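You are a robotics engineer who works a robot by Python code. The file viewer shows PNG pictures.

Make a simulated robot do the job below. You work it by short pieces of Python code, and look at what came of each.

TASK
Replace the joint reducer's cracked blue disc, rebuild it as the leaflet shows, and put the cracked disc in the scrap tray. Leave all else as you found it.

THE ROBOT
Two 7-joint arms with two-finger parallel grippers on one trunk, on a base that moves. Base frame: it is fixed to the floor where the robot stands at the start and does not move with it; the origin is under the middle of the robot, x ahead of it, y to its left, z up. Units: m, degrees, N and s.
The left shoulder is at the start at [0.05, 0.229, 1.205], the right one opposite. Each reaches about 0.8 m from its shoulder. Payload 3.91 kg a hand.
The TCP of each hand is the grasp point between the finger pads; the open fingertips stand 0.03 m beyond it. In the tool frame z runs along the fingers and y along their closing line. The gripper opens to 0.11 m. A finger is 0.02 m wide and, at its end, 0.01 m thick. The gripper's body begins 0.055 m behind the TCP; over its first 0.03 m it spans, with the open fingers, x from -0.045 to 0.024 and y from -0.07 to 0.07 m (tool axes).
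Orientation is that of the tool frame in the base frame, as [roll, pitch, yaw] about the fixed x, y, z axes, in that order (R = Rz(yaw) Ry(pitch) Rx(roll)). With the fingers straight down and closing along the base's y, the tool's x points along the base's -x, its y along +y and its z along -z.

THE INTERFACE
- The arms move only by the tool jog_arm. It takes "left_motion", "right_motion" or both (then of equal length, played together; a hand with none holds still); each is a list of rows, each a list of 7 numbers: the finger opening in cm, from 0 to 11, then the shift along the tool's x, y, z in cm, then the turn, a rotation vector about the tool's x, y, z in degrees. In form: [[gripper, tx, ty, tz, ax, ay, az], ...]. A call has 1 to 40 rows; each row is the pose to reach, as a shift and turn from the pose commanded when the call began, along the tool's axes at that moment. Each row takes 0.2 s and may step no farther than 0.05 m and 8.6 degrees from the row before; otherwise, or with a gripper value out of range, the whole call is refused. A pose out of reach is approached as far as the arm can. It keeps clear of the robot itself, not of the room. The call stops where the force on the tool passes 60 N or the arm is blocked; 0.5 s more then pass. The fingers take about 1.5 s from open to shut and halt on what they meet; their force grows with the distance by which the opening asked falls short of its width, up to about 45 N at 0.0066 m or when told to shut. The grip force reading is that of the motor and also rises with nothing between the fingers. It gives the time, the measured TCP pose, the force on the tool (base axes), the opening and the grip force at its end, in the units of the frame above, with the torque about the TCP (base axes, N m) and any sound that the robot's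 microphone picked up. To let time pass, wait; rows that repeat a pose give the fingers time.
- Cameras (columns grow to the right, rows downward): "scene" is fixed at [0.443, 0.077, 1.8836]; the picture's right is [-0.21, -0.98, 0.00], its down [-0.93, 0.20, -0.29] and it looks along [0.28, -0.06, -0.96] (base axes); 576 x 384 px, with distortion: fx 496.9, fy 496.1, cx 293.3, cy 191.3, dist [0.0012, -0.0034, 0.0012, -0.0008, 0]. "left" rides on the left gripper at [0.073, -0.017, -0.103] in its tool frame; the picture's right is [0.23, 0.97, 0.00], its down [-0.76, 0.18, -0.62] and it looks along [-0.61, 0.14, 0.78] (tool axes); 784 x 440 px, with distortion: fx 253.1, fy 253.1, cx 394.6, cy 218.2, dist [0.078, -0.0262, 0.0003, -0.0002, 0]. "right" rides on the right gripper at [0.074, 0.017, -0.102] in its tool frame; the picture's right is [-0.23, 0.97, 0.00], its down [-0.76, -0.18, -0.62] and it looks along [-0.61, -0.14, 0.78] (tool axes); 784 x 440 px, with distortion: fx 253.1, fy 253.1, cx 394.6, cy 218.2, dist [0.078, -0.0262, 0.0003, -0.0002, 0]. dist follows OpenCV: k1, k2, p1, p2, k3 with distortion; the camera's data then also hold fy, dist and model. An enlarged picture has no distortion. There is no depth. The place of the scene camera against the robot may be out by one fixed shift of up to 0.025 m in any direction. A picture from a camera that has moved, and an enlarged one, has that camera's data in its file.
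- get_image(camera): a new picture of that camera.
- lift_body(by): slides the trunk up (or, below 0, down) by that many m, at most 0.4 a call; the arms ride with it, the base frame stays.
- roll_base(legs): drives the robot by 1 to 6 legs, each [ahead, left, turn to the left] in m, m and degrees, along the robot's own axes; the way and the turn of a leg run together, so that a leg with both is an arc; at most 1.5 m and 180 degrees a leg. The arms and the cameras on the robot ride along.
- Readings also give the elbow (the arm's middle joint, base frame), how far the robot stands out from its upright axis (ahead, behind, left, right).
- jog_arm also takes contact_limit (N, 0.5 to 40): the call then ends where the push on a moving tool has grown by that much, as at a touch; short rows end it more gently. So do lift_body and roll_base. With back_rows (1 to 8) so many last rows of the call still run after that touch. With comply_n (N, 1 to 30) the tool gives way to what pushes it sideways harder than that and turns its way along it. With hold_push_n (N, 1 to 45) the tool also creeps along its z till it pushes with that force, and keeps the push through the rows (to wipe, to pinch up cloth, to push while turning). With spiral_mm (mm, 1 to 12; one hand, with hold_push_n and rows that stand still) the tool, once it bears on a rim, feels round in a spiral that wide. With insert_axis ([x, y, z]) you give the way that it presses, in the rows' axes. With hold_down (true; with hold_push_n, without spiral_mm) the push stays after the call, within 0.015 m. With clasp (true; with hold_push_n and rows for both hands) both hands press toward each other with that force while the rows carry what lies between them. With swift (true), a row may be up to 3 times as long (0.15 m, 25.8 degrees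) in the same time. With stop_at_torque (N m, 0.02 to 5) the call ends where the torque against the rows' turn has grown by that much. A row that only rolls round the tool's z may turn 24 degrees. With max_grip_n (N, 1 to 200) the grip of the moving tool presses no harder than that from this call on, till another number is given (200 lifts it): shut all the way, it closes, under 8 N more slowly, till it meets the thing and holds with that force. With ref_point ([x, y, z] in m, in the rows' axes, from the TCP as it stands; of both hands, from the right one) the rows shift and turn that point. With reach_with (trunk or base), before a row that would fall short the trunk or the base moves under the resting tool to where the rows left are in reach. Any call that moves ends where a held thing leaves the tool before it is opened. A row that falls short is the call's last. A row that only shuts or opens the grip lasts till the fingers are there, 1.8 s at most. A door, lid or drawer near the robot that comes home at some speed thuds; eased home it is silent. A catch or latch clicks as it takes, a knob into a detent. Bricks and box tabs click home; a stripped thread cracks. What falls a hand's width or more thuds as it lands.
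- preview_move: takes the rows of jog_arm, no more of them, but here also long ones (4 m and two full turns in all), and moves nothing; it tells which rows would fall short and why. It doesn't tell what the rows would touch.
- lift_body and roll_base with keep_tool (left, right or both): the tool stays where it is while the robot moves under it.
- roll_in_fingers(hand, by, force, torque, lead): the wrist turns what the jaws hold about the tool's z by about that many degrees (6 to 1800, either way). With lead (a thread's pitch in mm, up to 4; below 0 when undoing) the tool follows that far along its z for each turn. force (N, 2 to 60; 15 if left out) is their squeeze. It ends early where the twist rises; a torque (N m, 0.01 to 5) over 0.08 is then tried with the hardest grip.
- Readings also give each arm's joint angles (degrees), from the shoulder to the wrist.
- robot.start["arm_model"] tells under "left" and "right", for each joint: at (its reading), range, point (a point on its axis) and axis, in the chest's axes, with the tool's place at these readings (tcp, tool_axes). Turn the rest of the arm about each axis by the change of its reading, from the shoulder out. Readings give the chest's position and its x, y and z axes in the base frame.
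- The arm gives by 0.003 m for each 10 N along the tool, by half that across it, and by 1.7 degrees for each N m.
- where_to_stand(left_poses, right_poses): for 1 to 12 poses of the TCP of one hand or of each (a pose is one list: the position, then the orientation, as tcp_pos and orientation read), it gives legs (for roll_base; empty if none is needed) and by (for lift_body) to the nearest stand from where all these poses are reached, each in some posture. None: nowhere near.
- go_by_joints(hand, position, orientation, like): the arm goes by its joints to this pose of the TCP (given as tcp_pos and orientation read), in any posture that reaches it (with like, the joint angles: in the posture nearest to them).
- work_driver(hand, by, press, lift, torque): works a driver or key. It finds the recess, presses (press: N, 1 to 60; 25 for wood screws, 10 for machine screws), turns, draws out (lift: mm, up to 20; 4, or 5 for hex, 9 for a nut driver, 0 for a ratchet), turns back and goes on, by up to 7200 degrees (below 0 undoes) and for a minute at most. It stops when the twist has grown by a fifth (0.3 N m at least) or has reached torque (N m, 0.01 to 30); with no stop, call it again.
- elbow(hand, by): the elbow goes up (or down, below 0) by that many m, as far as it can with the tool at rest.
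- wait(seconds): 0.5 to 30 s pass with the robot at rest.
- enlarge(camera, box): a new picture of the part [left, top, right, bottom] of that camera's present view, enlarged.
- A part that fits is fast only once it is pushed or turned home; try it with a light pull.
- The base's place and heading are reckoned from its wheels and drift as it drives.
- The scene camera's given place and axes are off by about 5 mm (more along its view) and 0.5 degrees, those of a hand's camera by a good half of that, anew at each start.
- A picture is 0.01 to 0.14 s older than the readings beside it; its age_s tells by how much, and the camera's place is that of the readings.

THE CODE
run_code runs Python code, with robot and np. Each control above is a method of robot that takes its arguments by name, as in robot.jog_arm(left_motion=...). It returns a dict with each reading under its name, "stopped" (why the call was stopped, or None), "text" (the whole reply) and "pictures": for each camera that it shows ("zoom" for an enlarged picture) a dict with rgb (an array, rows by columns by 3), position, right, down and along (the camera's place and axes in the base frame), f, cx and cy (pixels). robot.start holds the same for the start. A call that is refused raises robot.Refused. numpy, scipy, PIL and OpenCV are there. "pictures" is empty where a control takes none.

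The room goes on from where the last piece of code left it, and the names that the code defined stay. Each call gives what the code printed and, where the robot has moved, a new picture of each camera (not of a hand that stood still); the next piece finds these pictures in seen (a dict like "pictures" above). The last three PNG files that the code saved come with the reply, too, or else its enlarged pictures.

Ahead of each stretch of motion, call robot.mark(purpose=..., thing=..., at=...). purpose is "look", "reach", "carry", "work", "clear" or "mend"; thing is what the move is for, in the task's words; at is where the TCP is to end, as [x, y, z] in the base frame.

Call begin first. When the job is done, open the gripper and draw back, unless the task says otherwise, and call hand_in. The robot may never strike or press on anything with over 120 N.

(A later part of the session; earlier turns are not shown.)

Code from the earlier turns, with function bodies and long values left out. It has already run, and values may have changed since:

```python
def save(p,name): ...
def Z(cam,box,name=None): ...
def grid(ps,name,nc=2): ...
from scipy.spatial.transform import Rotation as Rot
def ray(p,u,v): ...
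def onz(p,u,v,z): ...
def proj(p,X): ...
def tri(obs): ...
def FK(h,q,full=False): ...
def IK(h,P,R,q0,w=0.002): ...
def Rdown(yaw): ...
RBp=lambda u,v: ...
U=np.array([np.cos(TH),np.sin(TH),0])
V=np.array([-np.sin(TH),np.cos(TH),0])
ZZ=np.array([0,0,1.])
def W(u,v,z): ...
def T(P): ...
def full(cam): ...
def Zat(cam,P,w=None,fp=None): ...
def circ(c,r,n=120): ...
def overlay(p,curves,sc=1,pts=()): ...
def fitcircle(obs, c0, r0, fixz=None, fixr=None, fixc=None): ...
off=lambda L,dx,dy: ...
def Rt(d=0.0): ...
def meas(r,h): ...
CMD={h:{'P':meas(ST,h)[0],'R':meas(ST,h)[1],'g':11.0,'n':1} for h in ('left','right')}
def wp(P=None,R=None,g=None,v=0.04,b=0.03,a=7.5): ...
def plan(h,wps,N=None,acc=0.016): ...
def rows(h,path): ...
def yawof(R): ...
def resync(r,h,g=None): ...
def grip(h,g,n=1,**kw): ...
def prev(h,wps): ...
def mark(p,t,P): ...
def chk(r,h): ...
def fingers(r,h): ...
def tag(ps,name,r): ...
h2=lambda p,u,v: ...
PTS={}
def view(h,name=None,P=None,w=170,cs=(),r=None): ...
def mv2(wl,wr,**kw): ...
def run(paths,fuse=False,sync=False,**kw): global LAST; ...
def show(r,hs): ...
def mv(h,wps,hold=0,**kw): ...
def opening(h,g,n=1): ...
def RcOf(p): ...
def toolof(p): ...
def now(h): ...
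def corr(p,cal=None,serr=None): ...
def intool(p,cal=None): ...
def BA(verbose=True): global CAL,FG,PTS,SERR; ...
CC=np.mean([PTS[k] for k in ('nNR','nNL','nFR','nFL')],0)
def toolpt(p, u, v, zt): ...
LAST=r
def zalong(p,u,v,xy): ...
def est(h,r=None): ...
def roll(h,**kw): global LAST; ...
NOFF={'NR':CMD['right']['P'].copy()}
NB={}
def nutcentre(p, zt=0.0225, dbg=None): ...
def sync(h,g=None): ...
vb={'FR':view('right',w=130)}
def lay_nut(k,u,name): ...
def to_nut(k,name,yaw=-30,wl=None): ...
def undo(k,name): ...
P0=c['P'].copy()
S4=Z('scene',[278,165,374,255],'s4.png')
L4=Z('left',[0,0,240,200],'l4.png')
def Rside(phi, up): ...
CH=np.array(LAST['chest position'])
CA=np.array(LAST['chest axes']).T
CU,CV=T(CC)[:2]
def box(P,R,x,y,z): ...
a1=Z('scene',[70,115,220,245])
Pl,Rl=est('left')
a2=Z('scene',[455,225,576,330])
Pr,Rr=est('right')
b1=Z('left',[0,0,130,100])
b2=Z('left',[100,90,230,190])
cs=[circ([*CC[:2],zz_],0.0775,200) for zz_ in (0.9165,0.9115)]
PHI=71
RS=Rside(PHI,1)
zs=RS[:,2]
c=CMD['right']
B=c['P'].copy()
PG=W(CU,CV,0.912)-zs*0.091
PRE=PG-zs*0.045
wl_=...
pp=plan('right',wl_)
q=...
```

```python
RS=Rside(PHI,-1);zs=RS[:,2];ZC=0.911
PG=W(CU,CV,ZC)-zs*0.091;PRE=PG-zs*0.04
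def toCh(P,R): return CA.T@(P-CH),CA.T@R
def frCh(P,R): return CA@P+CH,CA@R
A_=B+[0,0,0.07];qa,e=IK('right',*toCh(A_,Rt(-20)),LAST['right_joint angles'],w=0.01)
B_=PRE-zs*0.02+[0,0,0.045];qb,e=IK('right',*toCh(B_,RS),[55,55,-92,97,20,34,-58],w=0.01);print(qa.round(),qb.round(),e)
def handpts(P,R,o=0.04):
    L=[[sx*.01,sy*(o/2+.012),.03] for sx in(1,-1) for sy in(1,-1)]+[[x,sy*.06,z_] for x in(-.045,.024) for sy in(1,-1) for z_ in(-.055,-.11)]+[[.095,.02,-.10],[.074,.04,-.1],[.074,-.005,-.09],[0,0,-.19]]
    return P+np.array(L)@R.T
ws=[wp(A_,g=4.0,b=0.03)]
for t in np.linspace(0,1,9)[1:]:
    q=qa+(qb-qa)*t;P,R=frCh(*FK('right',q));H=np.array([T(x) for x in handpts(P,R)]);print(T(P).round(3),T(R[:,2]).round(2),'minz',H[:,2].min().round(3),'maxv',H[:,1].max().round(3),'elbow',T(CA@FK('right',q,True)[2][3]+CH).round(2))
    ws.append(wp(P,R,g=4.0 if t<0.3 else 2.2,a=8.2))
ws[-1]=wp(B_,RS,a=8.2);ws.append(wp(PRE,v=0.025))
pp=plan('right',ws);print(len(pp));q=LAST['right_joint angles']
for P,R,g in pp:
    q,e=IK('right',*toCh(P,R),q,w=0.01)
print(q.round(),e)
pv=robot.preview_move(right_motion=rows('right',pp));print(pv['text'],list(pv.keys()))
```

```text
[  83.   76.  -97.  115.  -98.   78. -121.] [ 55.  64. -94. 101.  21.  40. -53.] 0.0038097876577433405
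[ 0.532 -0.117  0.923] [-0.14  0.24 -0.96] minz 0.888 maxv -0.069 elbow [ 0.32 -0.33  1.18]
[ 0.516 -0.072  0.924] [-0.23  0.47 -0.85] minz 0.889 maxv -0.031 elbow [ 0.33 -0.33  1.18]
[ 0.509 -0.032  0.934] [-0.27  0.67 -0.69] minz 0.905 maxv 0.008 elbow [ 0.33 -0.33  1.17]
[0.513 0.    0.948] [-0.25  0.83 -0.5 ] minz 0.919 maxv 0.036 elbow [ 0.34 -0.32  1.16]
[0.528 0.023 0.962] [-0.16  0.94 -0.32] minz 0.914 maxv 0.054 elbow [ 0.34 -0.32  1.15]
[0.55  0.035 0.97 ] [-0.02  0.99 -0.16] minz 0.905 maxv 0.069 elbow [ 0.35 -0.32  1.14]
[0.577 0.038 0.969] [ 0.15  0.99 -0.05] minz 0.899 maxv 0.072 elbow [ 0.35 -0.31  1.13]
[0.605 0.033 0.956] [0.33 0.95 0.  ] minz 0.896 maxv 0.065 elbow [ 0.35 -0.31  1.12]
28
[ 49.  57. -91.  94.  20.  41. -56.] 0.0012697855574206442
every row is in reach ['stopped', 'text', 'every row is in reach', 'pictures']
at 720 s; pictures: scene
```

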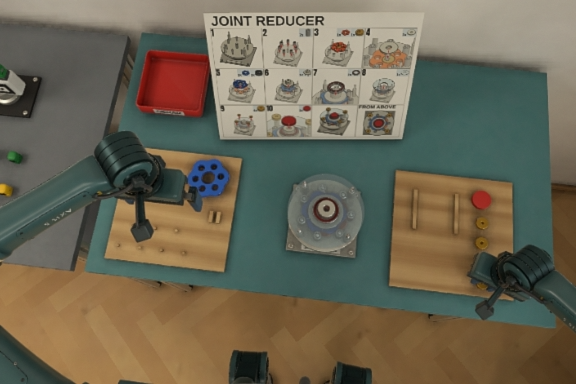

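```python
mark('clear','far left nut',A_);run({'right':opening('right',4.0)})
for w in ws:
    if w['g']==2.2: w['g']=1.8
mark('reach','clear cover',PRE)
r=mv('right',ws,hold=2);print(T(r['right_elbow']),T(est('right')[0]))
cs=[circ([*CC[:2],zz_],0.080,200) for zz_ in (0.9135,0.9085)]
vv=view('right','v.png',w=260,cs=cs+fingers(r,'right'))
```

```text
right err mm [-1.9 -0.1 -0.5] deg [-0.09  0.03  0.  ]
right uvz [ 0.5531 -0.1651  0.8647] yaw -20.0 z [-0.001 -0.002 -1.   ] F [-0.1  0.1  1. ] Tq [ 0.01 -0.04 -0.01] open 0.0403 gf 0.1 q [75.5, 71.9, -101.8, 110.0, -103.7, 67.7, -119.4]
t 720.5 stopped: None []
right err mm [ 0.6  0.7 -0.9] deg [-0.03 -0.09  0.3 ]
right uvz [0.6118 0.0531 0.9101] yaw 161.3 z [ 0.321  0.947 -0.   ] F [ 0.1 -0.3  0.2] Tq [ 0.02  0.01 -0.03] open 0.0187 gf 0.1 q [48.6, 56.3, -91.3, 93.2, 19.5, 41.2, -55.9]
t 726.6 stopped: None []
[ 0.3659 -0.289   1.0818] [0.6112 0.0533 0.9099]
at 727 s; pictures: scene, right, v.png
```

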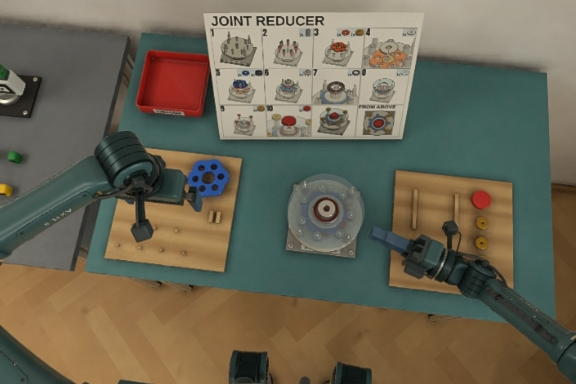

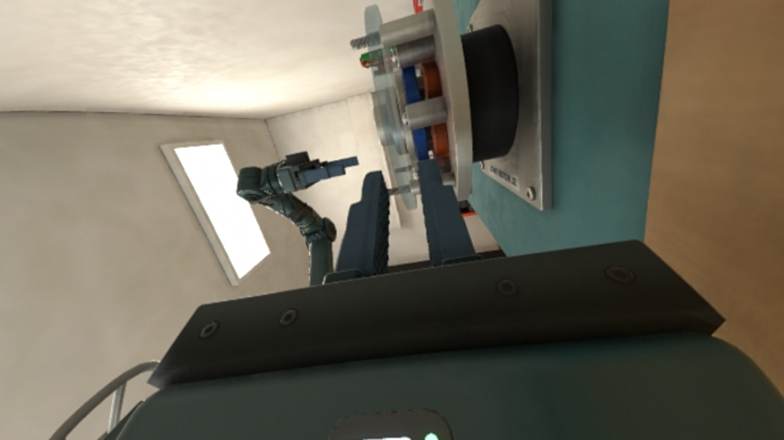

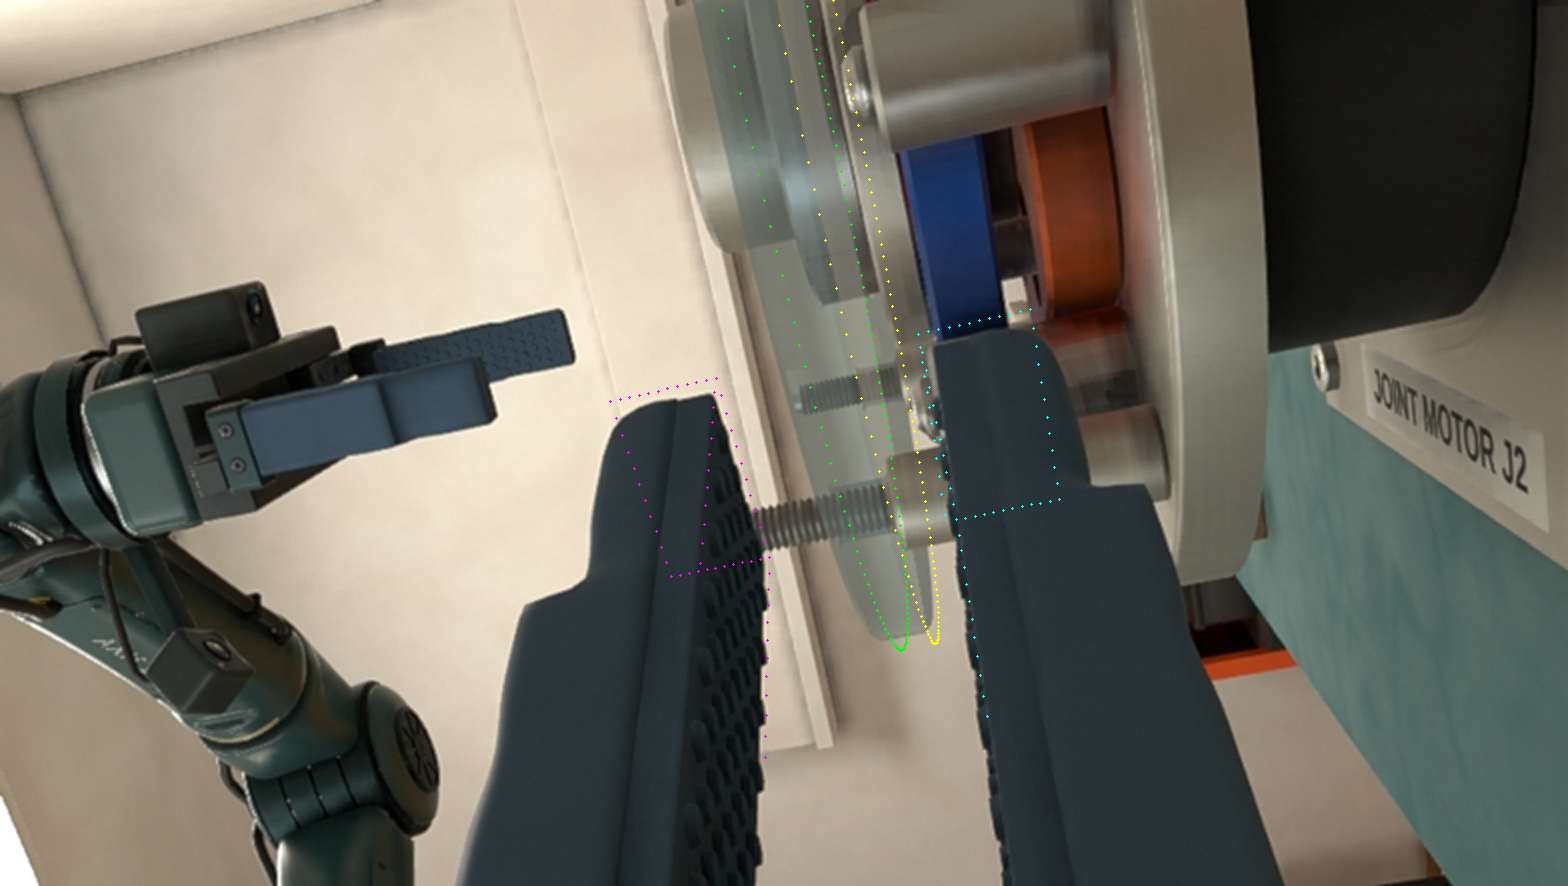

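```python
SV=Z('right',[335,0,485,130]);SV['cam']='right'
SV2=Z('right',[335,100,485,220]);SV2['cam']='right'
save(overlay(corr(SV),[],2),'o1.png')
q=corr(SV);print(T(q['position']))
def zcyl(p,u,v,c,r):
    o,d=ray(p,u,v);oc=o[:2]-np.array(c[:2]);A=d[:2]@d[:2];Bq=2*oc@d[:2];Cq=oc@oc-r*r;D=max(Bq*Bq-4*A*Cq,0);t=(-Bq-np.sqrt(D))/(2*A);return o+t*d
cs=[circ([*CC[:2],zz_],rr,300) for zz_,rr in ((0.9157,0.08),(0.9095,0.08),(0.928,0.018),(0.916,0.026),(0.906,0.035),(0.879,0.076))]
save(overlay(corr(SV),cs,2),'o2.png')
```

```text
[ 0.6489 -0.0631  0.8975]
at 727 s; pictures: o1.png, o2.png
```

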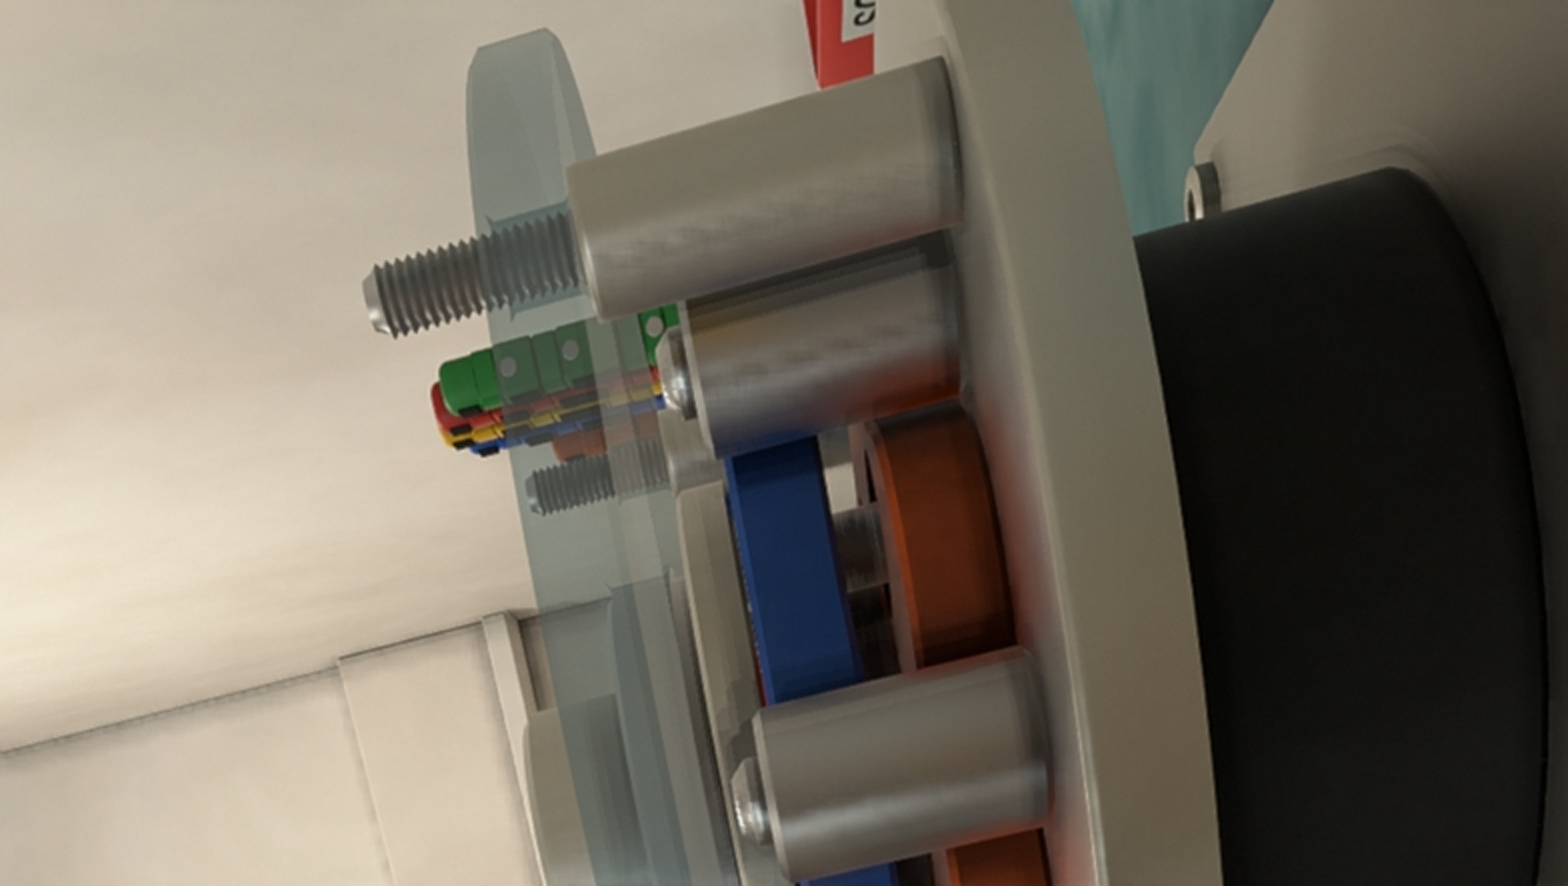

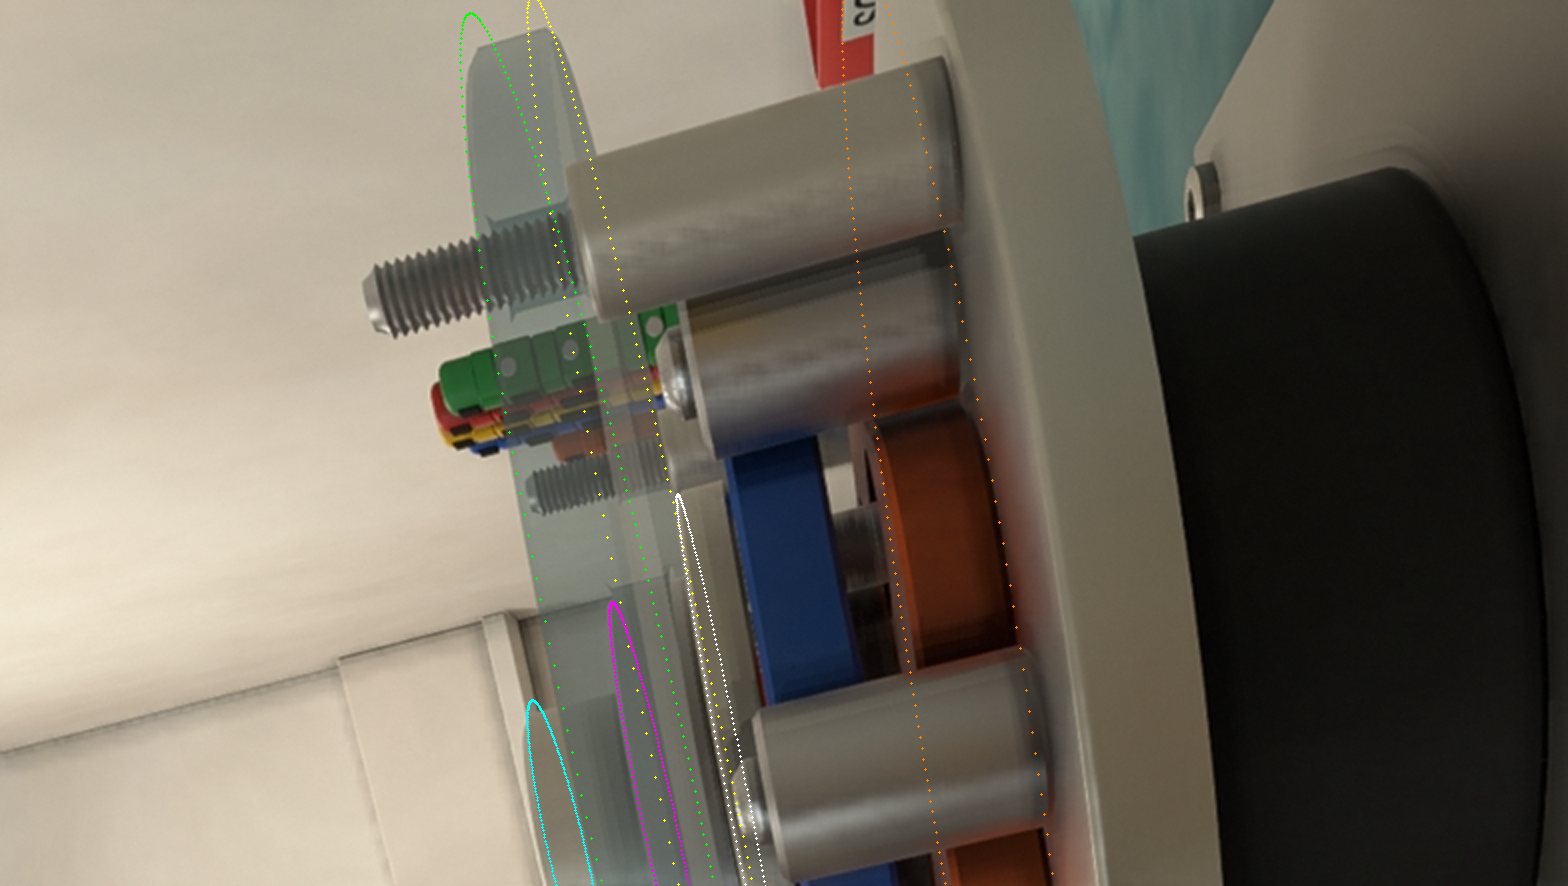

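```python
q=corr(SV);hh=lambda u,v:((u+.5)/2-.5,(v+.5)/2-.5)
for nm,uv in [('studtop',(366,303)),('thread top',(382,300)),('shoulder',(580,245)),('foot',(945,150))]: print(nm,T(zalong(q,*hh(*uv),PTS['nFR'])))
for nm,uv,rr in [('blue top',(757,600),0.042),('blue bot',(845,590),0.042),('orange top',(900,570),0.047),('orange bot',(1003,560),0.047),('housing top',(1040,500),0.076),('housing bot',(1178,500),0.076),('plate top',(700,620),0.035),('plate bot',(745,620),0.035),('hub top',(540,850),0.018)]:
    print(nm,T(zcyl(q,*hh(*uv),CC,rr)))
print(T(zalong(q,*hh(652,370),PTS['p4'])),T(zalong(q,*hh(733,810),PTS['p2'])))
```

```text
studtop [0.7025 0.1273 0.9286]
thread top [0.7024 0.1274 0.9271]
shoulder [0.7022 0.1274 0.9086]
foot [0.7015 0.1276 0.876 ]
blue top [0.672  0.1383 0.8992]
blue bot [0.6709 0.1378 0.8905]
orange top [0.6708 0.1323 0.8853]
orange bot [0.6693 0.1318 0.8758]
housing top [0.6697 0.1019 0.8756]
housing bot [0.6672 0.1014 0.8652]
plate top [0.6725 0.1466 0.9054]
plate bot [0.6714 0.1459 0.9008]
hub top [0.6547 0.1582 0.9288]
[0.6948 0.1431 0.9051] [0.6532 0.1238 0.905 ]
at 727 s; pictures: none, as the robot has not moved
```

```python
PG=W(CU,CV,0.9133)-zs*0.087;mark('reach','clear cover',PG)
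r=mv('right',[wp(PG-zs*0.032,RS),wp(PG)],contact_limit=4)
r=run({'right':opening('right',0)},max_grip_n=45)
print(T(est('right')[0]))
vv=view('right','v.png',w=200)
```

```text
right err mm [-0.1 -2.3 -1.5] deg [-0.13 -0.06  0.2 ]
right uvz [0.6254 0.0916 0.9118] yaw 161.2 z [ 0.322  0.947 -0.002] F [ 0.6  0.8 -0.7] Tq [ 0.   -0.03  0.02] open 0.0187 gf 0.0 q [48.9, 51.0, -89.7, 92.7, 19.8, 36.0, -55.9]
t 728.8 stopped: None []
right err mm [-0.2 -2.4 -1.8] deg [ 0.28 -0.1   0.2 ]
right uvz [0.6253 0.0916 0.9115] yaw 161.2 z [0.322 0.947 0.005] F [0.2 0.1 0.1] Tq [-0.09 -0.01 -0.06] open 0.0073 gf 44.9 q [48.6, 50.8, -89.6, 92.4, 19.9, 36.5, -56.0]
t 729.3 stopped: None []
[0.6251 0.0922 0.9122]
at 729 s; pictures: scene, right, v.png
```

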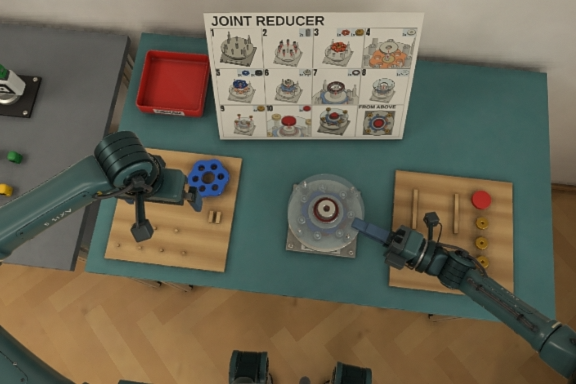

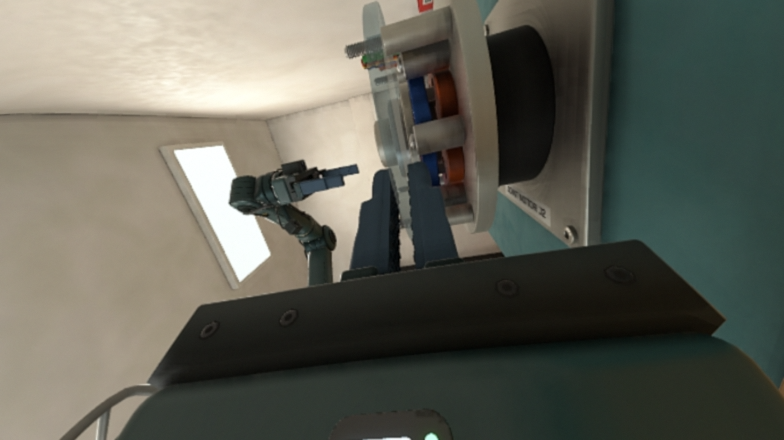

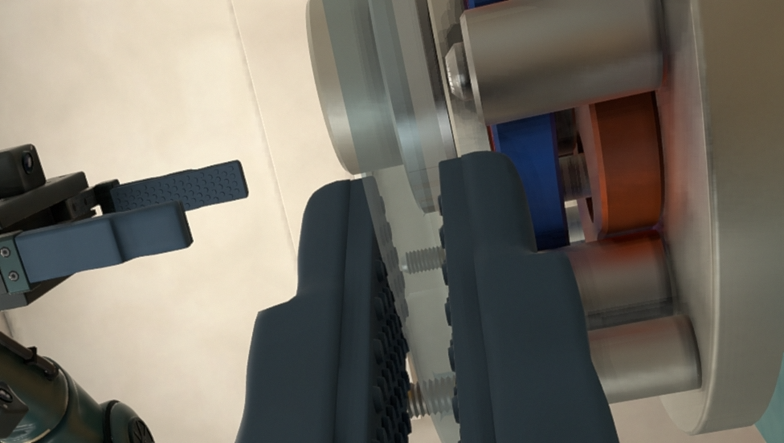

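```python
COV0=dict(P=PG.copy(),est=est('right'),full=full('right'),z=Z('right',[335,0,485,130]))
P=PG+[0,0,0.032];mark('work','clear cover',P)
r=mv('right',[wp(PG+[0,0,0.008],v=0.002),wp(P,v=0.004)],contact_limit=8)
vv=Z('right',[300,0,520,250]);z=Z('left',[0,0,240,200]);grid([vv,z],'v.png')
```

```text
right err mm [-1.2 -1.4 -1.5] deg [-0.35  0.22  0.2 ]
right uvz [0.6243 0.0925 0.9438] yaw 161.2 z [ 0.322  0.947 -0.007] F [ 0.1  0.  -2.1] Tq [-0.15  0.06  0.01] open 0.0072 gf 44.7 q [51.6, 53.9, -89.2, 98.3, 19.5, 32.4, -53.0]
t 731.9 stopped: None []
at 732 s; pictures: scene, right, v.png
```

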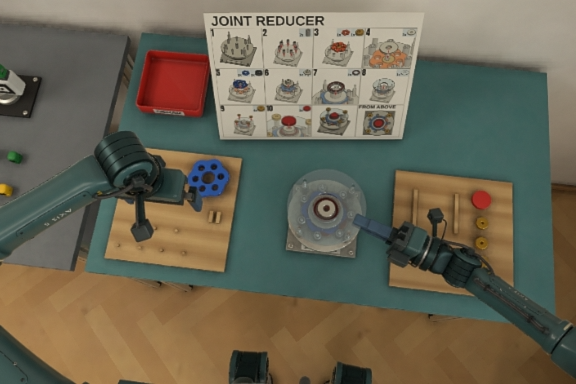

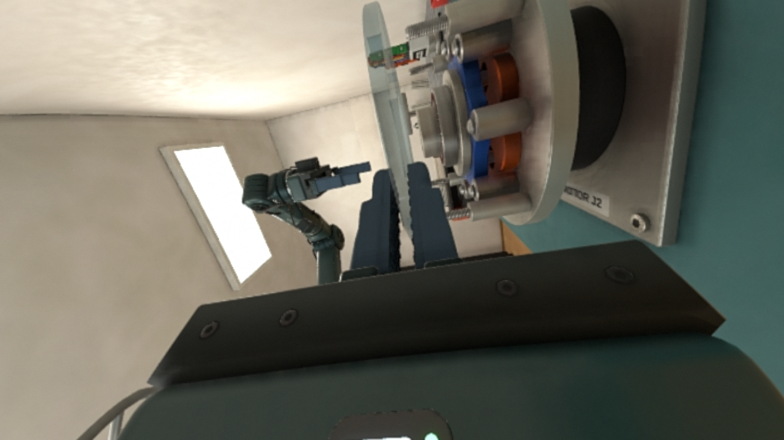

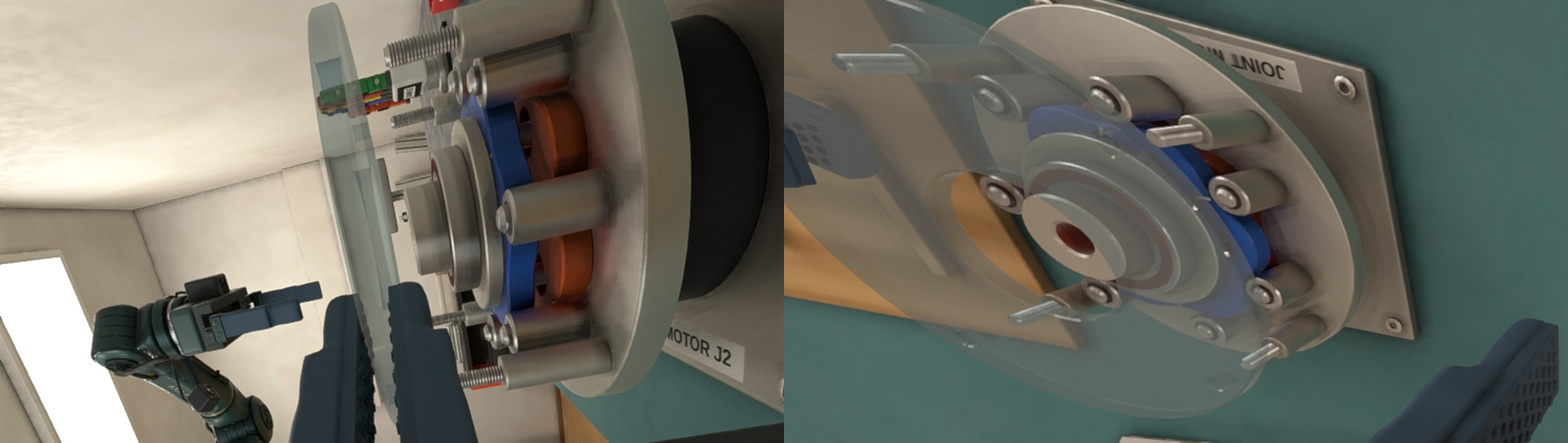

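```python
COVUP=CMD['right']['P'].copy();HOLD=COVUP+W(-0.005,-0.20,0.012)
mark('carry','clear cover',HOLD)
r=mv('right',[wp(COVUP+W(0,-0.01,0.012),b=0.008),wp(HOLD,v=0.03)]);print(T(r['right_elbow']))
S5=Zat('scene',W(CU,CV,0.9)+[0.008,0,0],84);save(overlay(S5,[],2),'s5.png')
L5=Z('left',[20,10,190,175]);L5['cam']='left';R5=Zat('right',W(CU,CV,0.9),130);grid([L5,R5],'v.png')
```

```text
right err mm [ 0.8 -1.3  0.6] deg [-0.16  0.16  0.2 ]
right uvz [ 0.6213 -0.1074  0.9579] yaw 161.2 z [ 0.322  0.947 -0.003] F [-0.2  0.5 -2.1] Tq [-0.13  0.01  0.  ] open 0.0072 gf 45.0 q [55.4, 70.7, -92.4, 82.7, 12.6, 63.8, -40.7]
t 734.1 stopped: None []
[ 0.3226 -0.3244  1.1374]
at 734 s; pictures: scene, right, s5.png, v.png
```

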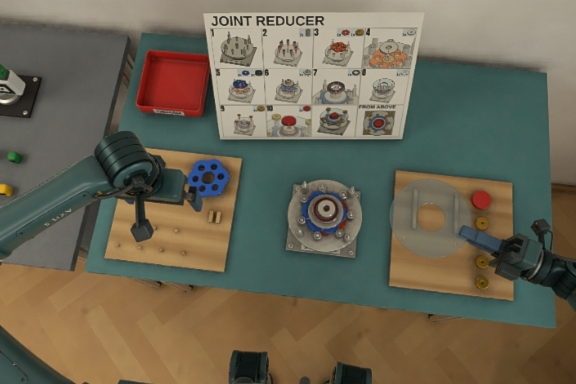

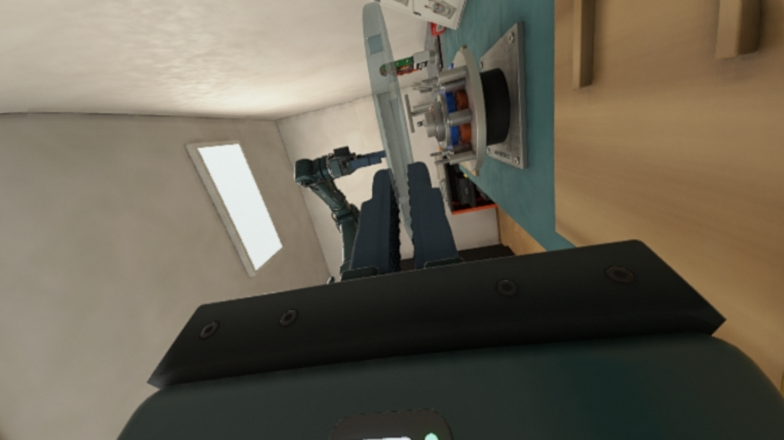

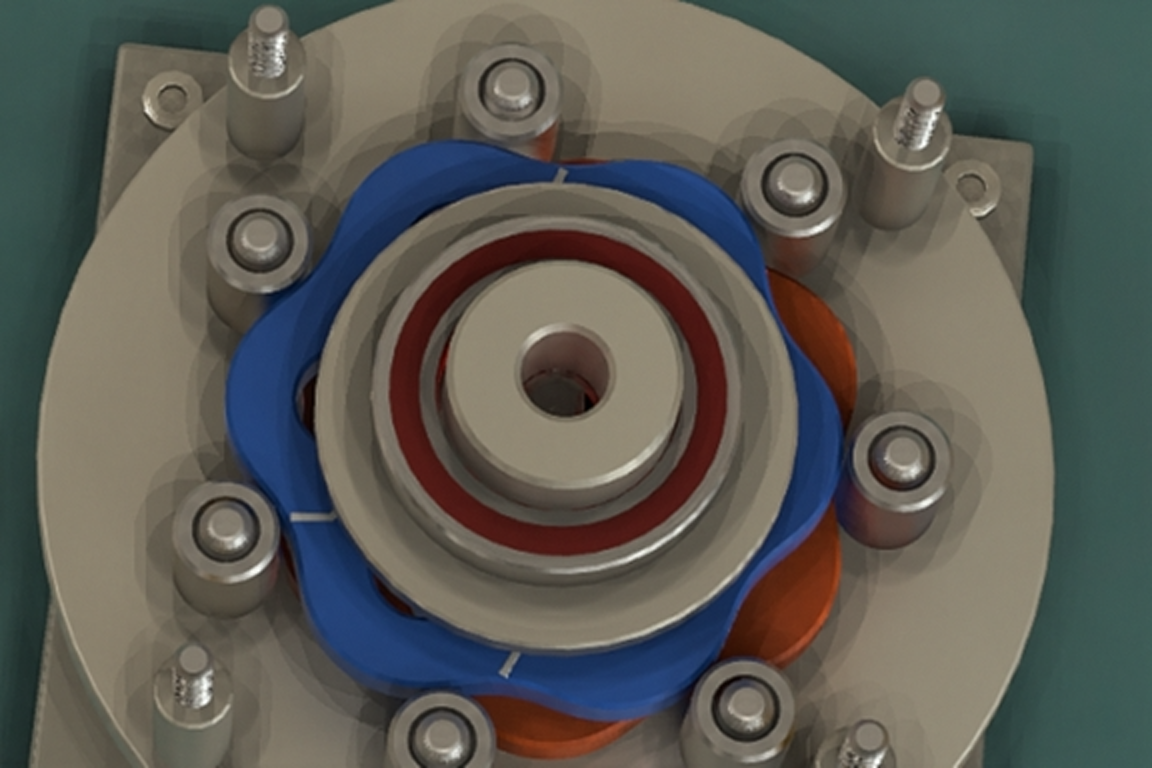

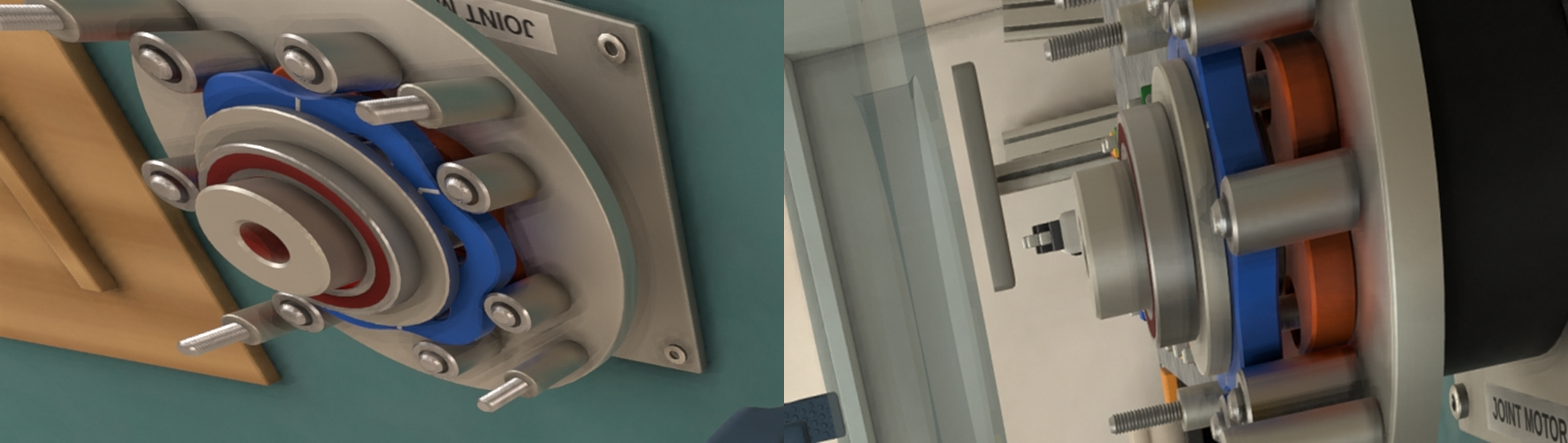

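```python
P=W(CU,CV,0.9485);mark('reach','flange hub',P)
r=mv('left',[wp(W(CU-0.01,CV+0.06,1.03),Rt(),g=5.2,b=0.05),wp(P+[0,0,0.045]),wp(P+[0,0,0.012],v=0.012)],hold=2)
print(T(est('left')[0]))
cs=[circ([*CC[:2],0.9288],0.018,60),circ([*CC[:2],0.916],0.026,60)]+fingers(r,'left')
vv=view('left',w=200);rv=Zat('right',W(CU,CV,0.925),130);grid([overlay(corr(vv),cs),overlay(corr(rv),cs)],'v.png');save(overlay(corr(vv),cs,2),'o1.png')
```

```text
left err mm [ 1.  -1.7 -1.7] deg [ 0.1 -0.  -0.1]
left uvz [0.6549 0.1745 0.9588] yaw -0.1 z [ 0.     0.002 -1.   ] F [-0.1 -0.7  0.9] Tq [-0.03 -0.02  0.  ] open 0.0517 gf 0.1 q [92.4, 9.3, -104.1, 80.5, -85.3, 76.8, -109.0]
t 737.1 stopped: None []
[0.6547 0.1744 0.9582]
at 737 s; pictures: scene, left, v.png, o1.png
```

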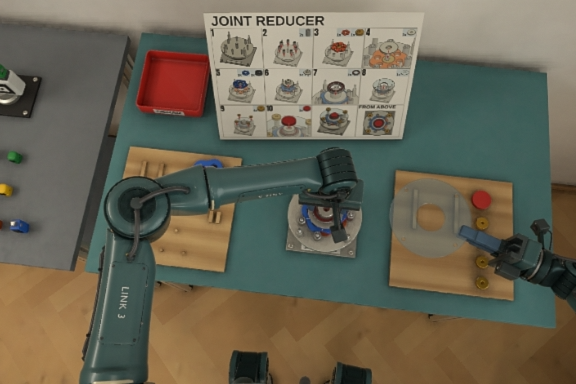

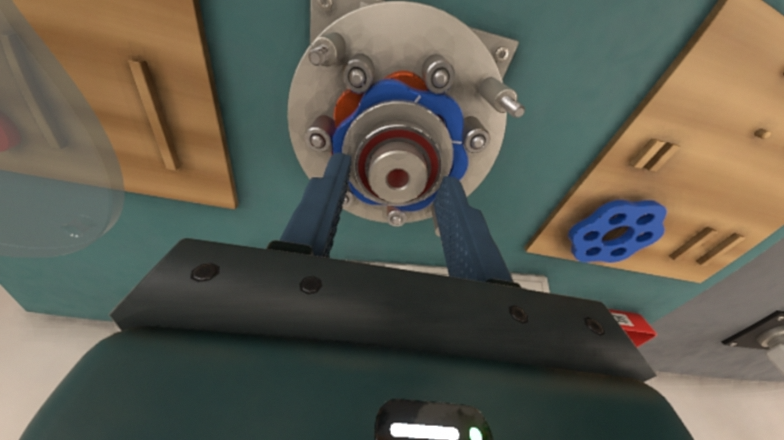

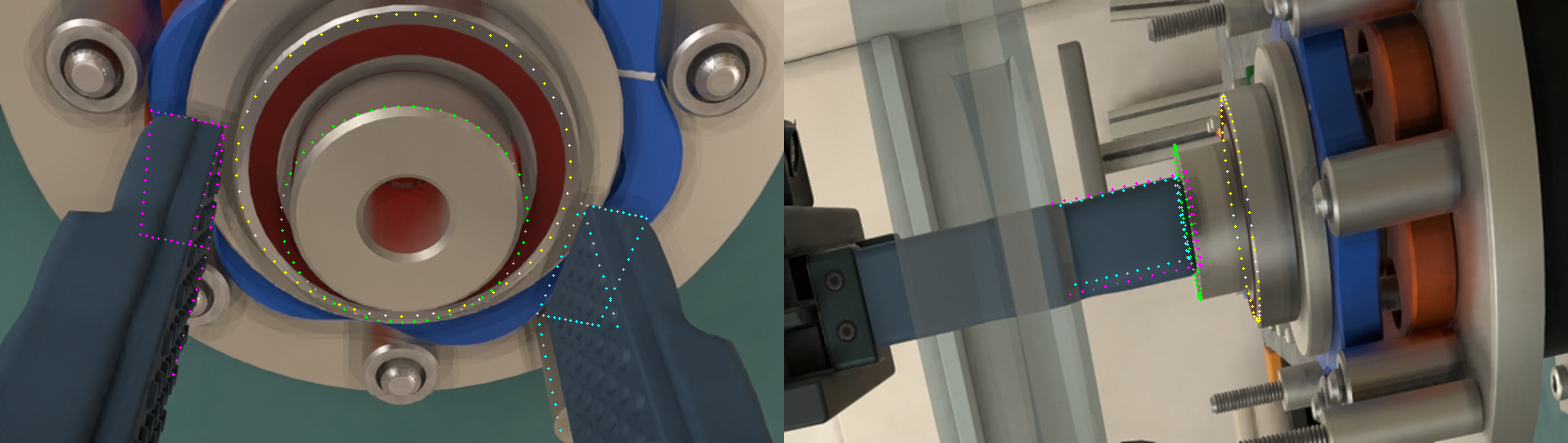

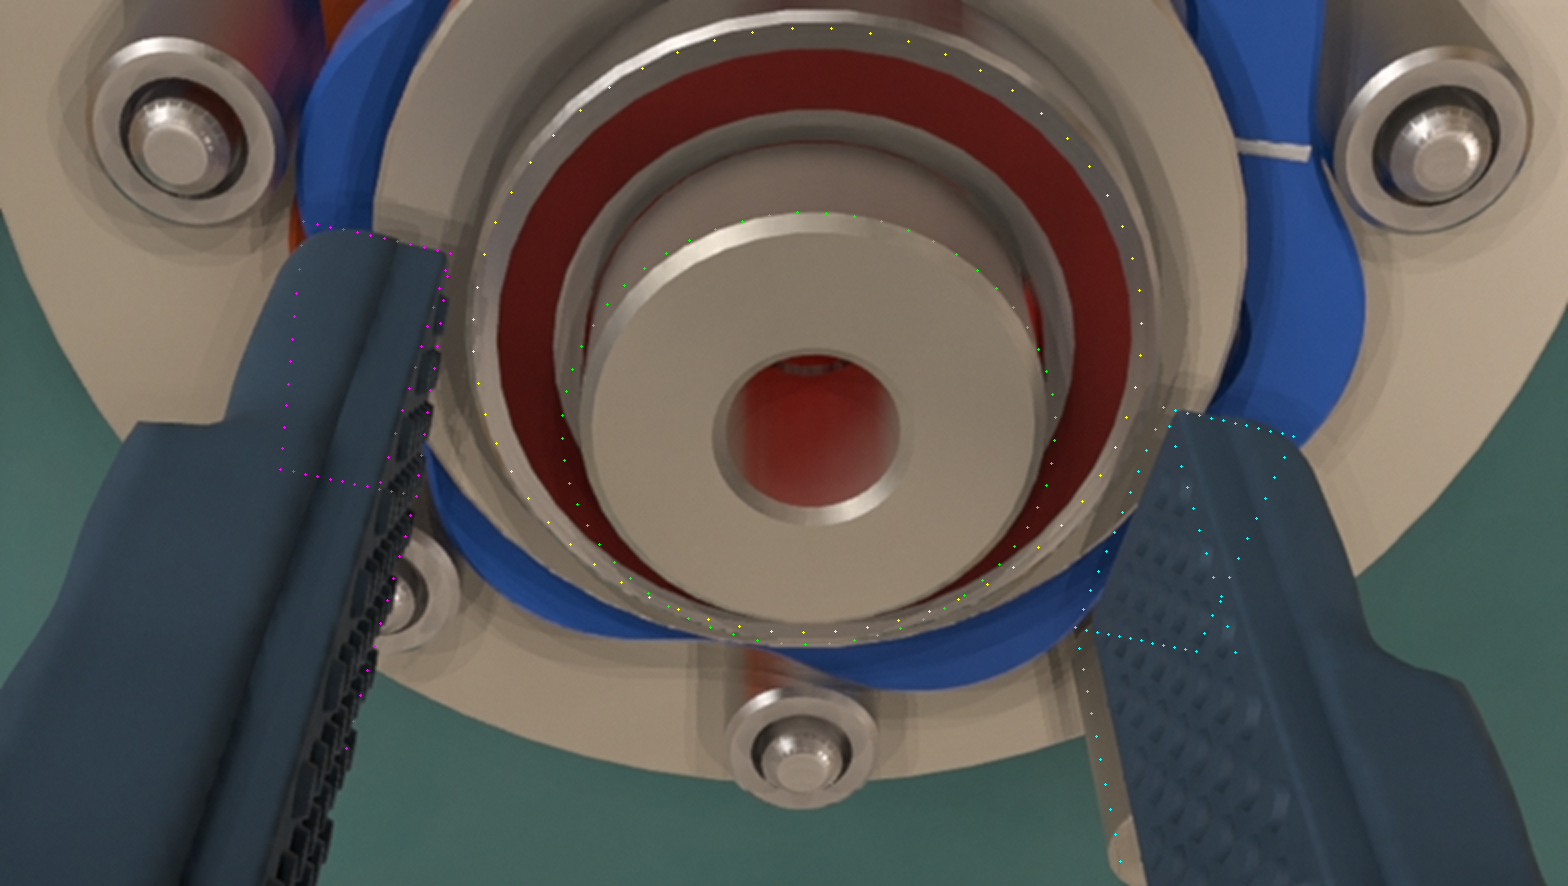

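```python
CMD['left']['P']=est('left')[0]
FLG=W(0.6535,0.1764,0.9482);mark('reach','flange hub',FLG)
r=mv('left',[wp(FLG,v=0.005)])
r=run({'left':opening('left',0)},max_grip_n=30)
print(T(est('left')[0]))
FL0=dict(est=est('left'),full=full('left'),zoom=Z('left',[280,40,520,240]),side=Zat('right',W(CU,CV,0.91),130))
mark('work','flange',FLG+[0,0,0.012])
r=mv('left',[wp(FLG+[0,0,0.012],v=0.002)],contact_limit=12)
vv=Z('left',[280,40,520,240]);rv=Zat('right',W(CU,CV,0.91),130);grid([FL0['zoom'],FL0['side'],vv,rv],'v.png')
```

```text
left err mm [0.5 1.4 0.6] deg [ 0.1 -0.1 -0.1]
left uvz [0.654  0.1778 0.9488] yaw -0.1 z [ 0.002  0.002 -1.   ] F [-0.2  0.3 -0.8] Tq [-0.02 -0.02 -0.03] open 0.0517 gf 0.0 q [91.6, 9.6, -104.7, 80.8, -86.1, 76.0, -108.9]
t 738.0 stopped: None []
left err mm [-0.1 -0.3  1.5] deg [ 0.1 -0.  -0.1]
left uvz [0.6534 0.1761 0.9497] yaw -0.1 z [ 0.     0.002 -1.   ] F [-0.7  0.1  0.8] Tq [ 0.02  0.04 -0.02] open 0.0339 gf 26.8 q [91.6, 9.5, -104.6, 80.7, -86.0, 76.1, -109.0]
t 739.2 stopped: None []
[0.6537 0.1765 0.9497]
left err mm [1.2 0.9 1.7] deg [ 0.1 -0.  -0.1]
left uvz [0.6547 0.1773 0.9619] yaw -0.1 z [ 0.     0.002 -1.   ] F [ 0.2 -0.3 -2.8] Tq [-0.01  0.01  0.  ] open 0.0339 gf 26.4 q [92.7, 9.8, -103.9, 81.0, -85.2, 77.1, -109.0]
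t 740.9 stopped: None []
at 741 s; pictures: scene, left, v.png
```

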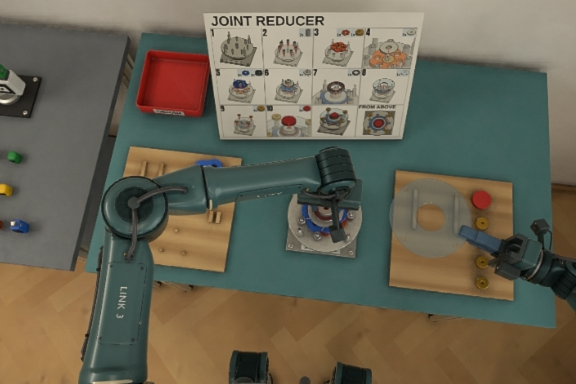

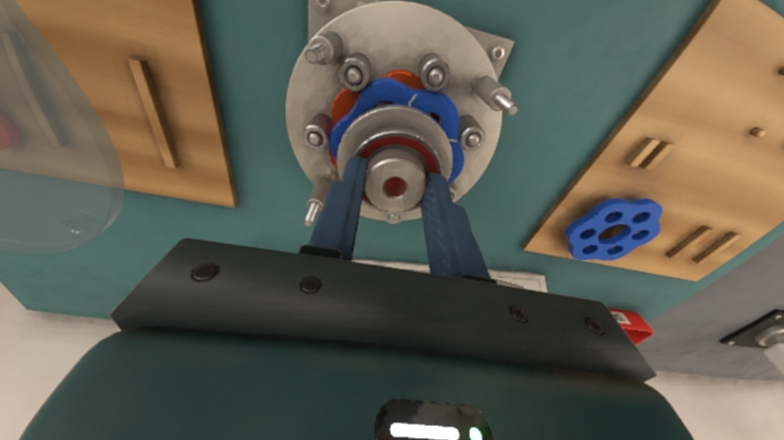

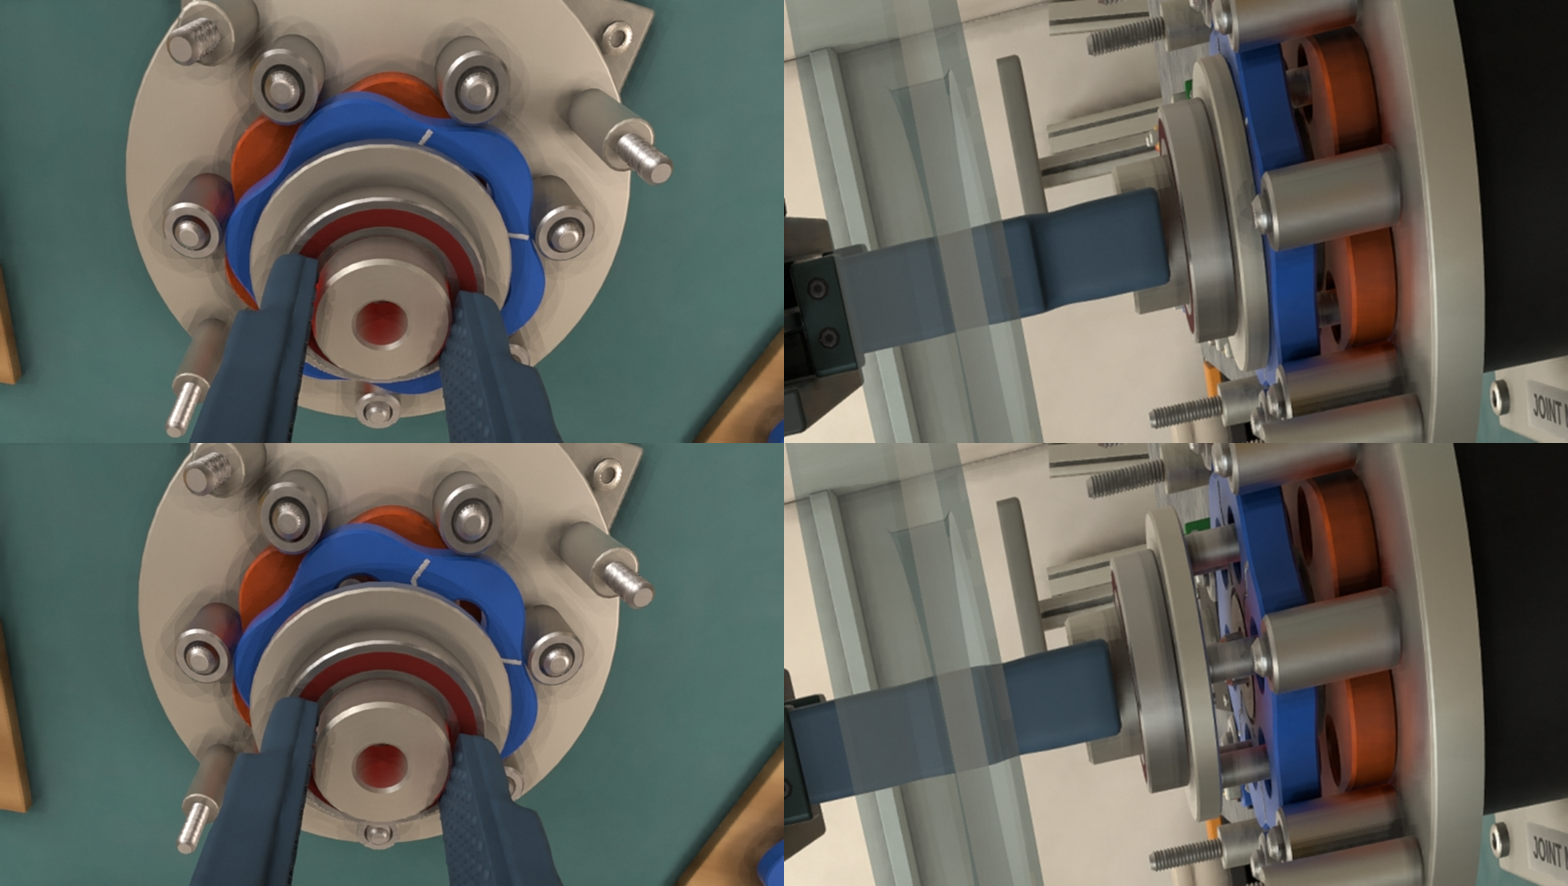

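```python
FL1=dict(est=est('left'),zoom=vv,side=rv,side2=Zat('right',W(CU,CV,0.907),70))
c=CMD['left'];FLB=W(0.60,0.318,0.888);mark('carry','flange with bearing',FLB)
r=mv('left',[wp(FLG+[0,0,0.03],v=0.008),wp(FLG+[0,0,0.075],b=0.02),wp(np.r_[FLB[:2],1.01],b=0.03),wp(FLB+[0,0,0.022],v=0.03)])
r=mv('left',[wp(FLB-[0,0,0.012],v=0.003)],contact_limit=3)
FLB=c['P'].copy();FL2=dict(est=est('left'),zoom=Z('left',[280,40,520,240]))
S6=Zat('scene',W(CU,CV,0.9),70);save(overlay(S6,[],2),'s6.png');save(FL2['zoom'],'v.png')
```

```text
left err mm [ 1.3 -0.3  1.1] deg [ 0.1 -0.  -0.1]
left uvz [0.6013 0.3177 0.9111] yaw -0.1 z [ 0.     0.002 -1.   ] F [ 0.7  0.2 -1.9] Tq [0.01 0.01 0.01] open 0.0339 gf 26.4 q [91.4, 36.0, -111.1, 107.0, -95.0, 70.3, -107.7]
t 743.9 stopped: None []
left cmd after stop [0.6    0.318  0.8935]
left err mm [2.  0.6 0. ] deg [ 0.1 -0.  -0.2]
left uvz [0.602  0.3186 0.8935] yaw -0.2 z [ 0.     0.002 -1.   ] F [-0.1 -1.  -2.1] Tq [ 0.03 -0.02 -0.01] open 0.0339 gf 26.4 q [89.4, 35.3, -111.8, 105.6, -96.8, 68.8, -107.8]
t 746.0 stopped: stopped in row 8 (left hand): the force on the tool changed by as much as was asked; the commanded pose now lies on the row's line, as far along as the tool got []
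at 746 s; pictures: scene, left, s6.png, v.png
```

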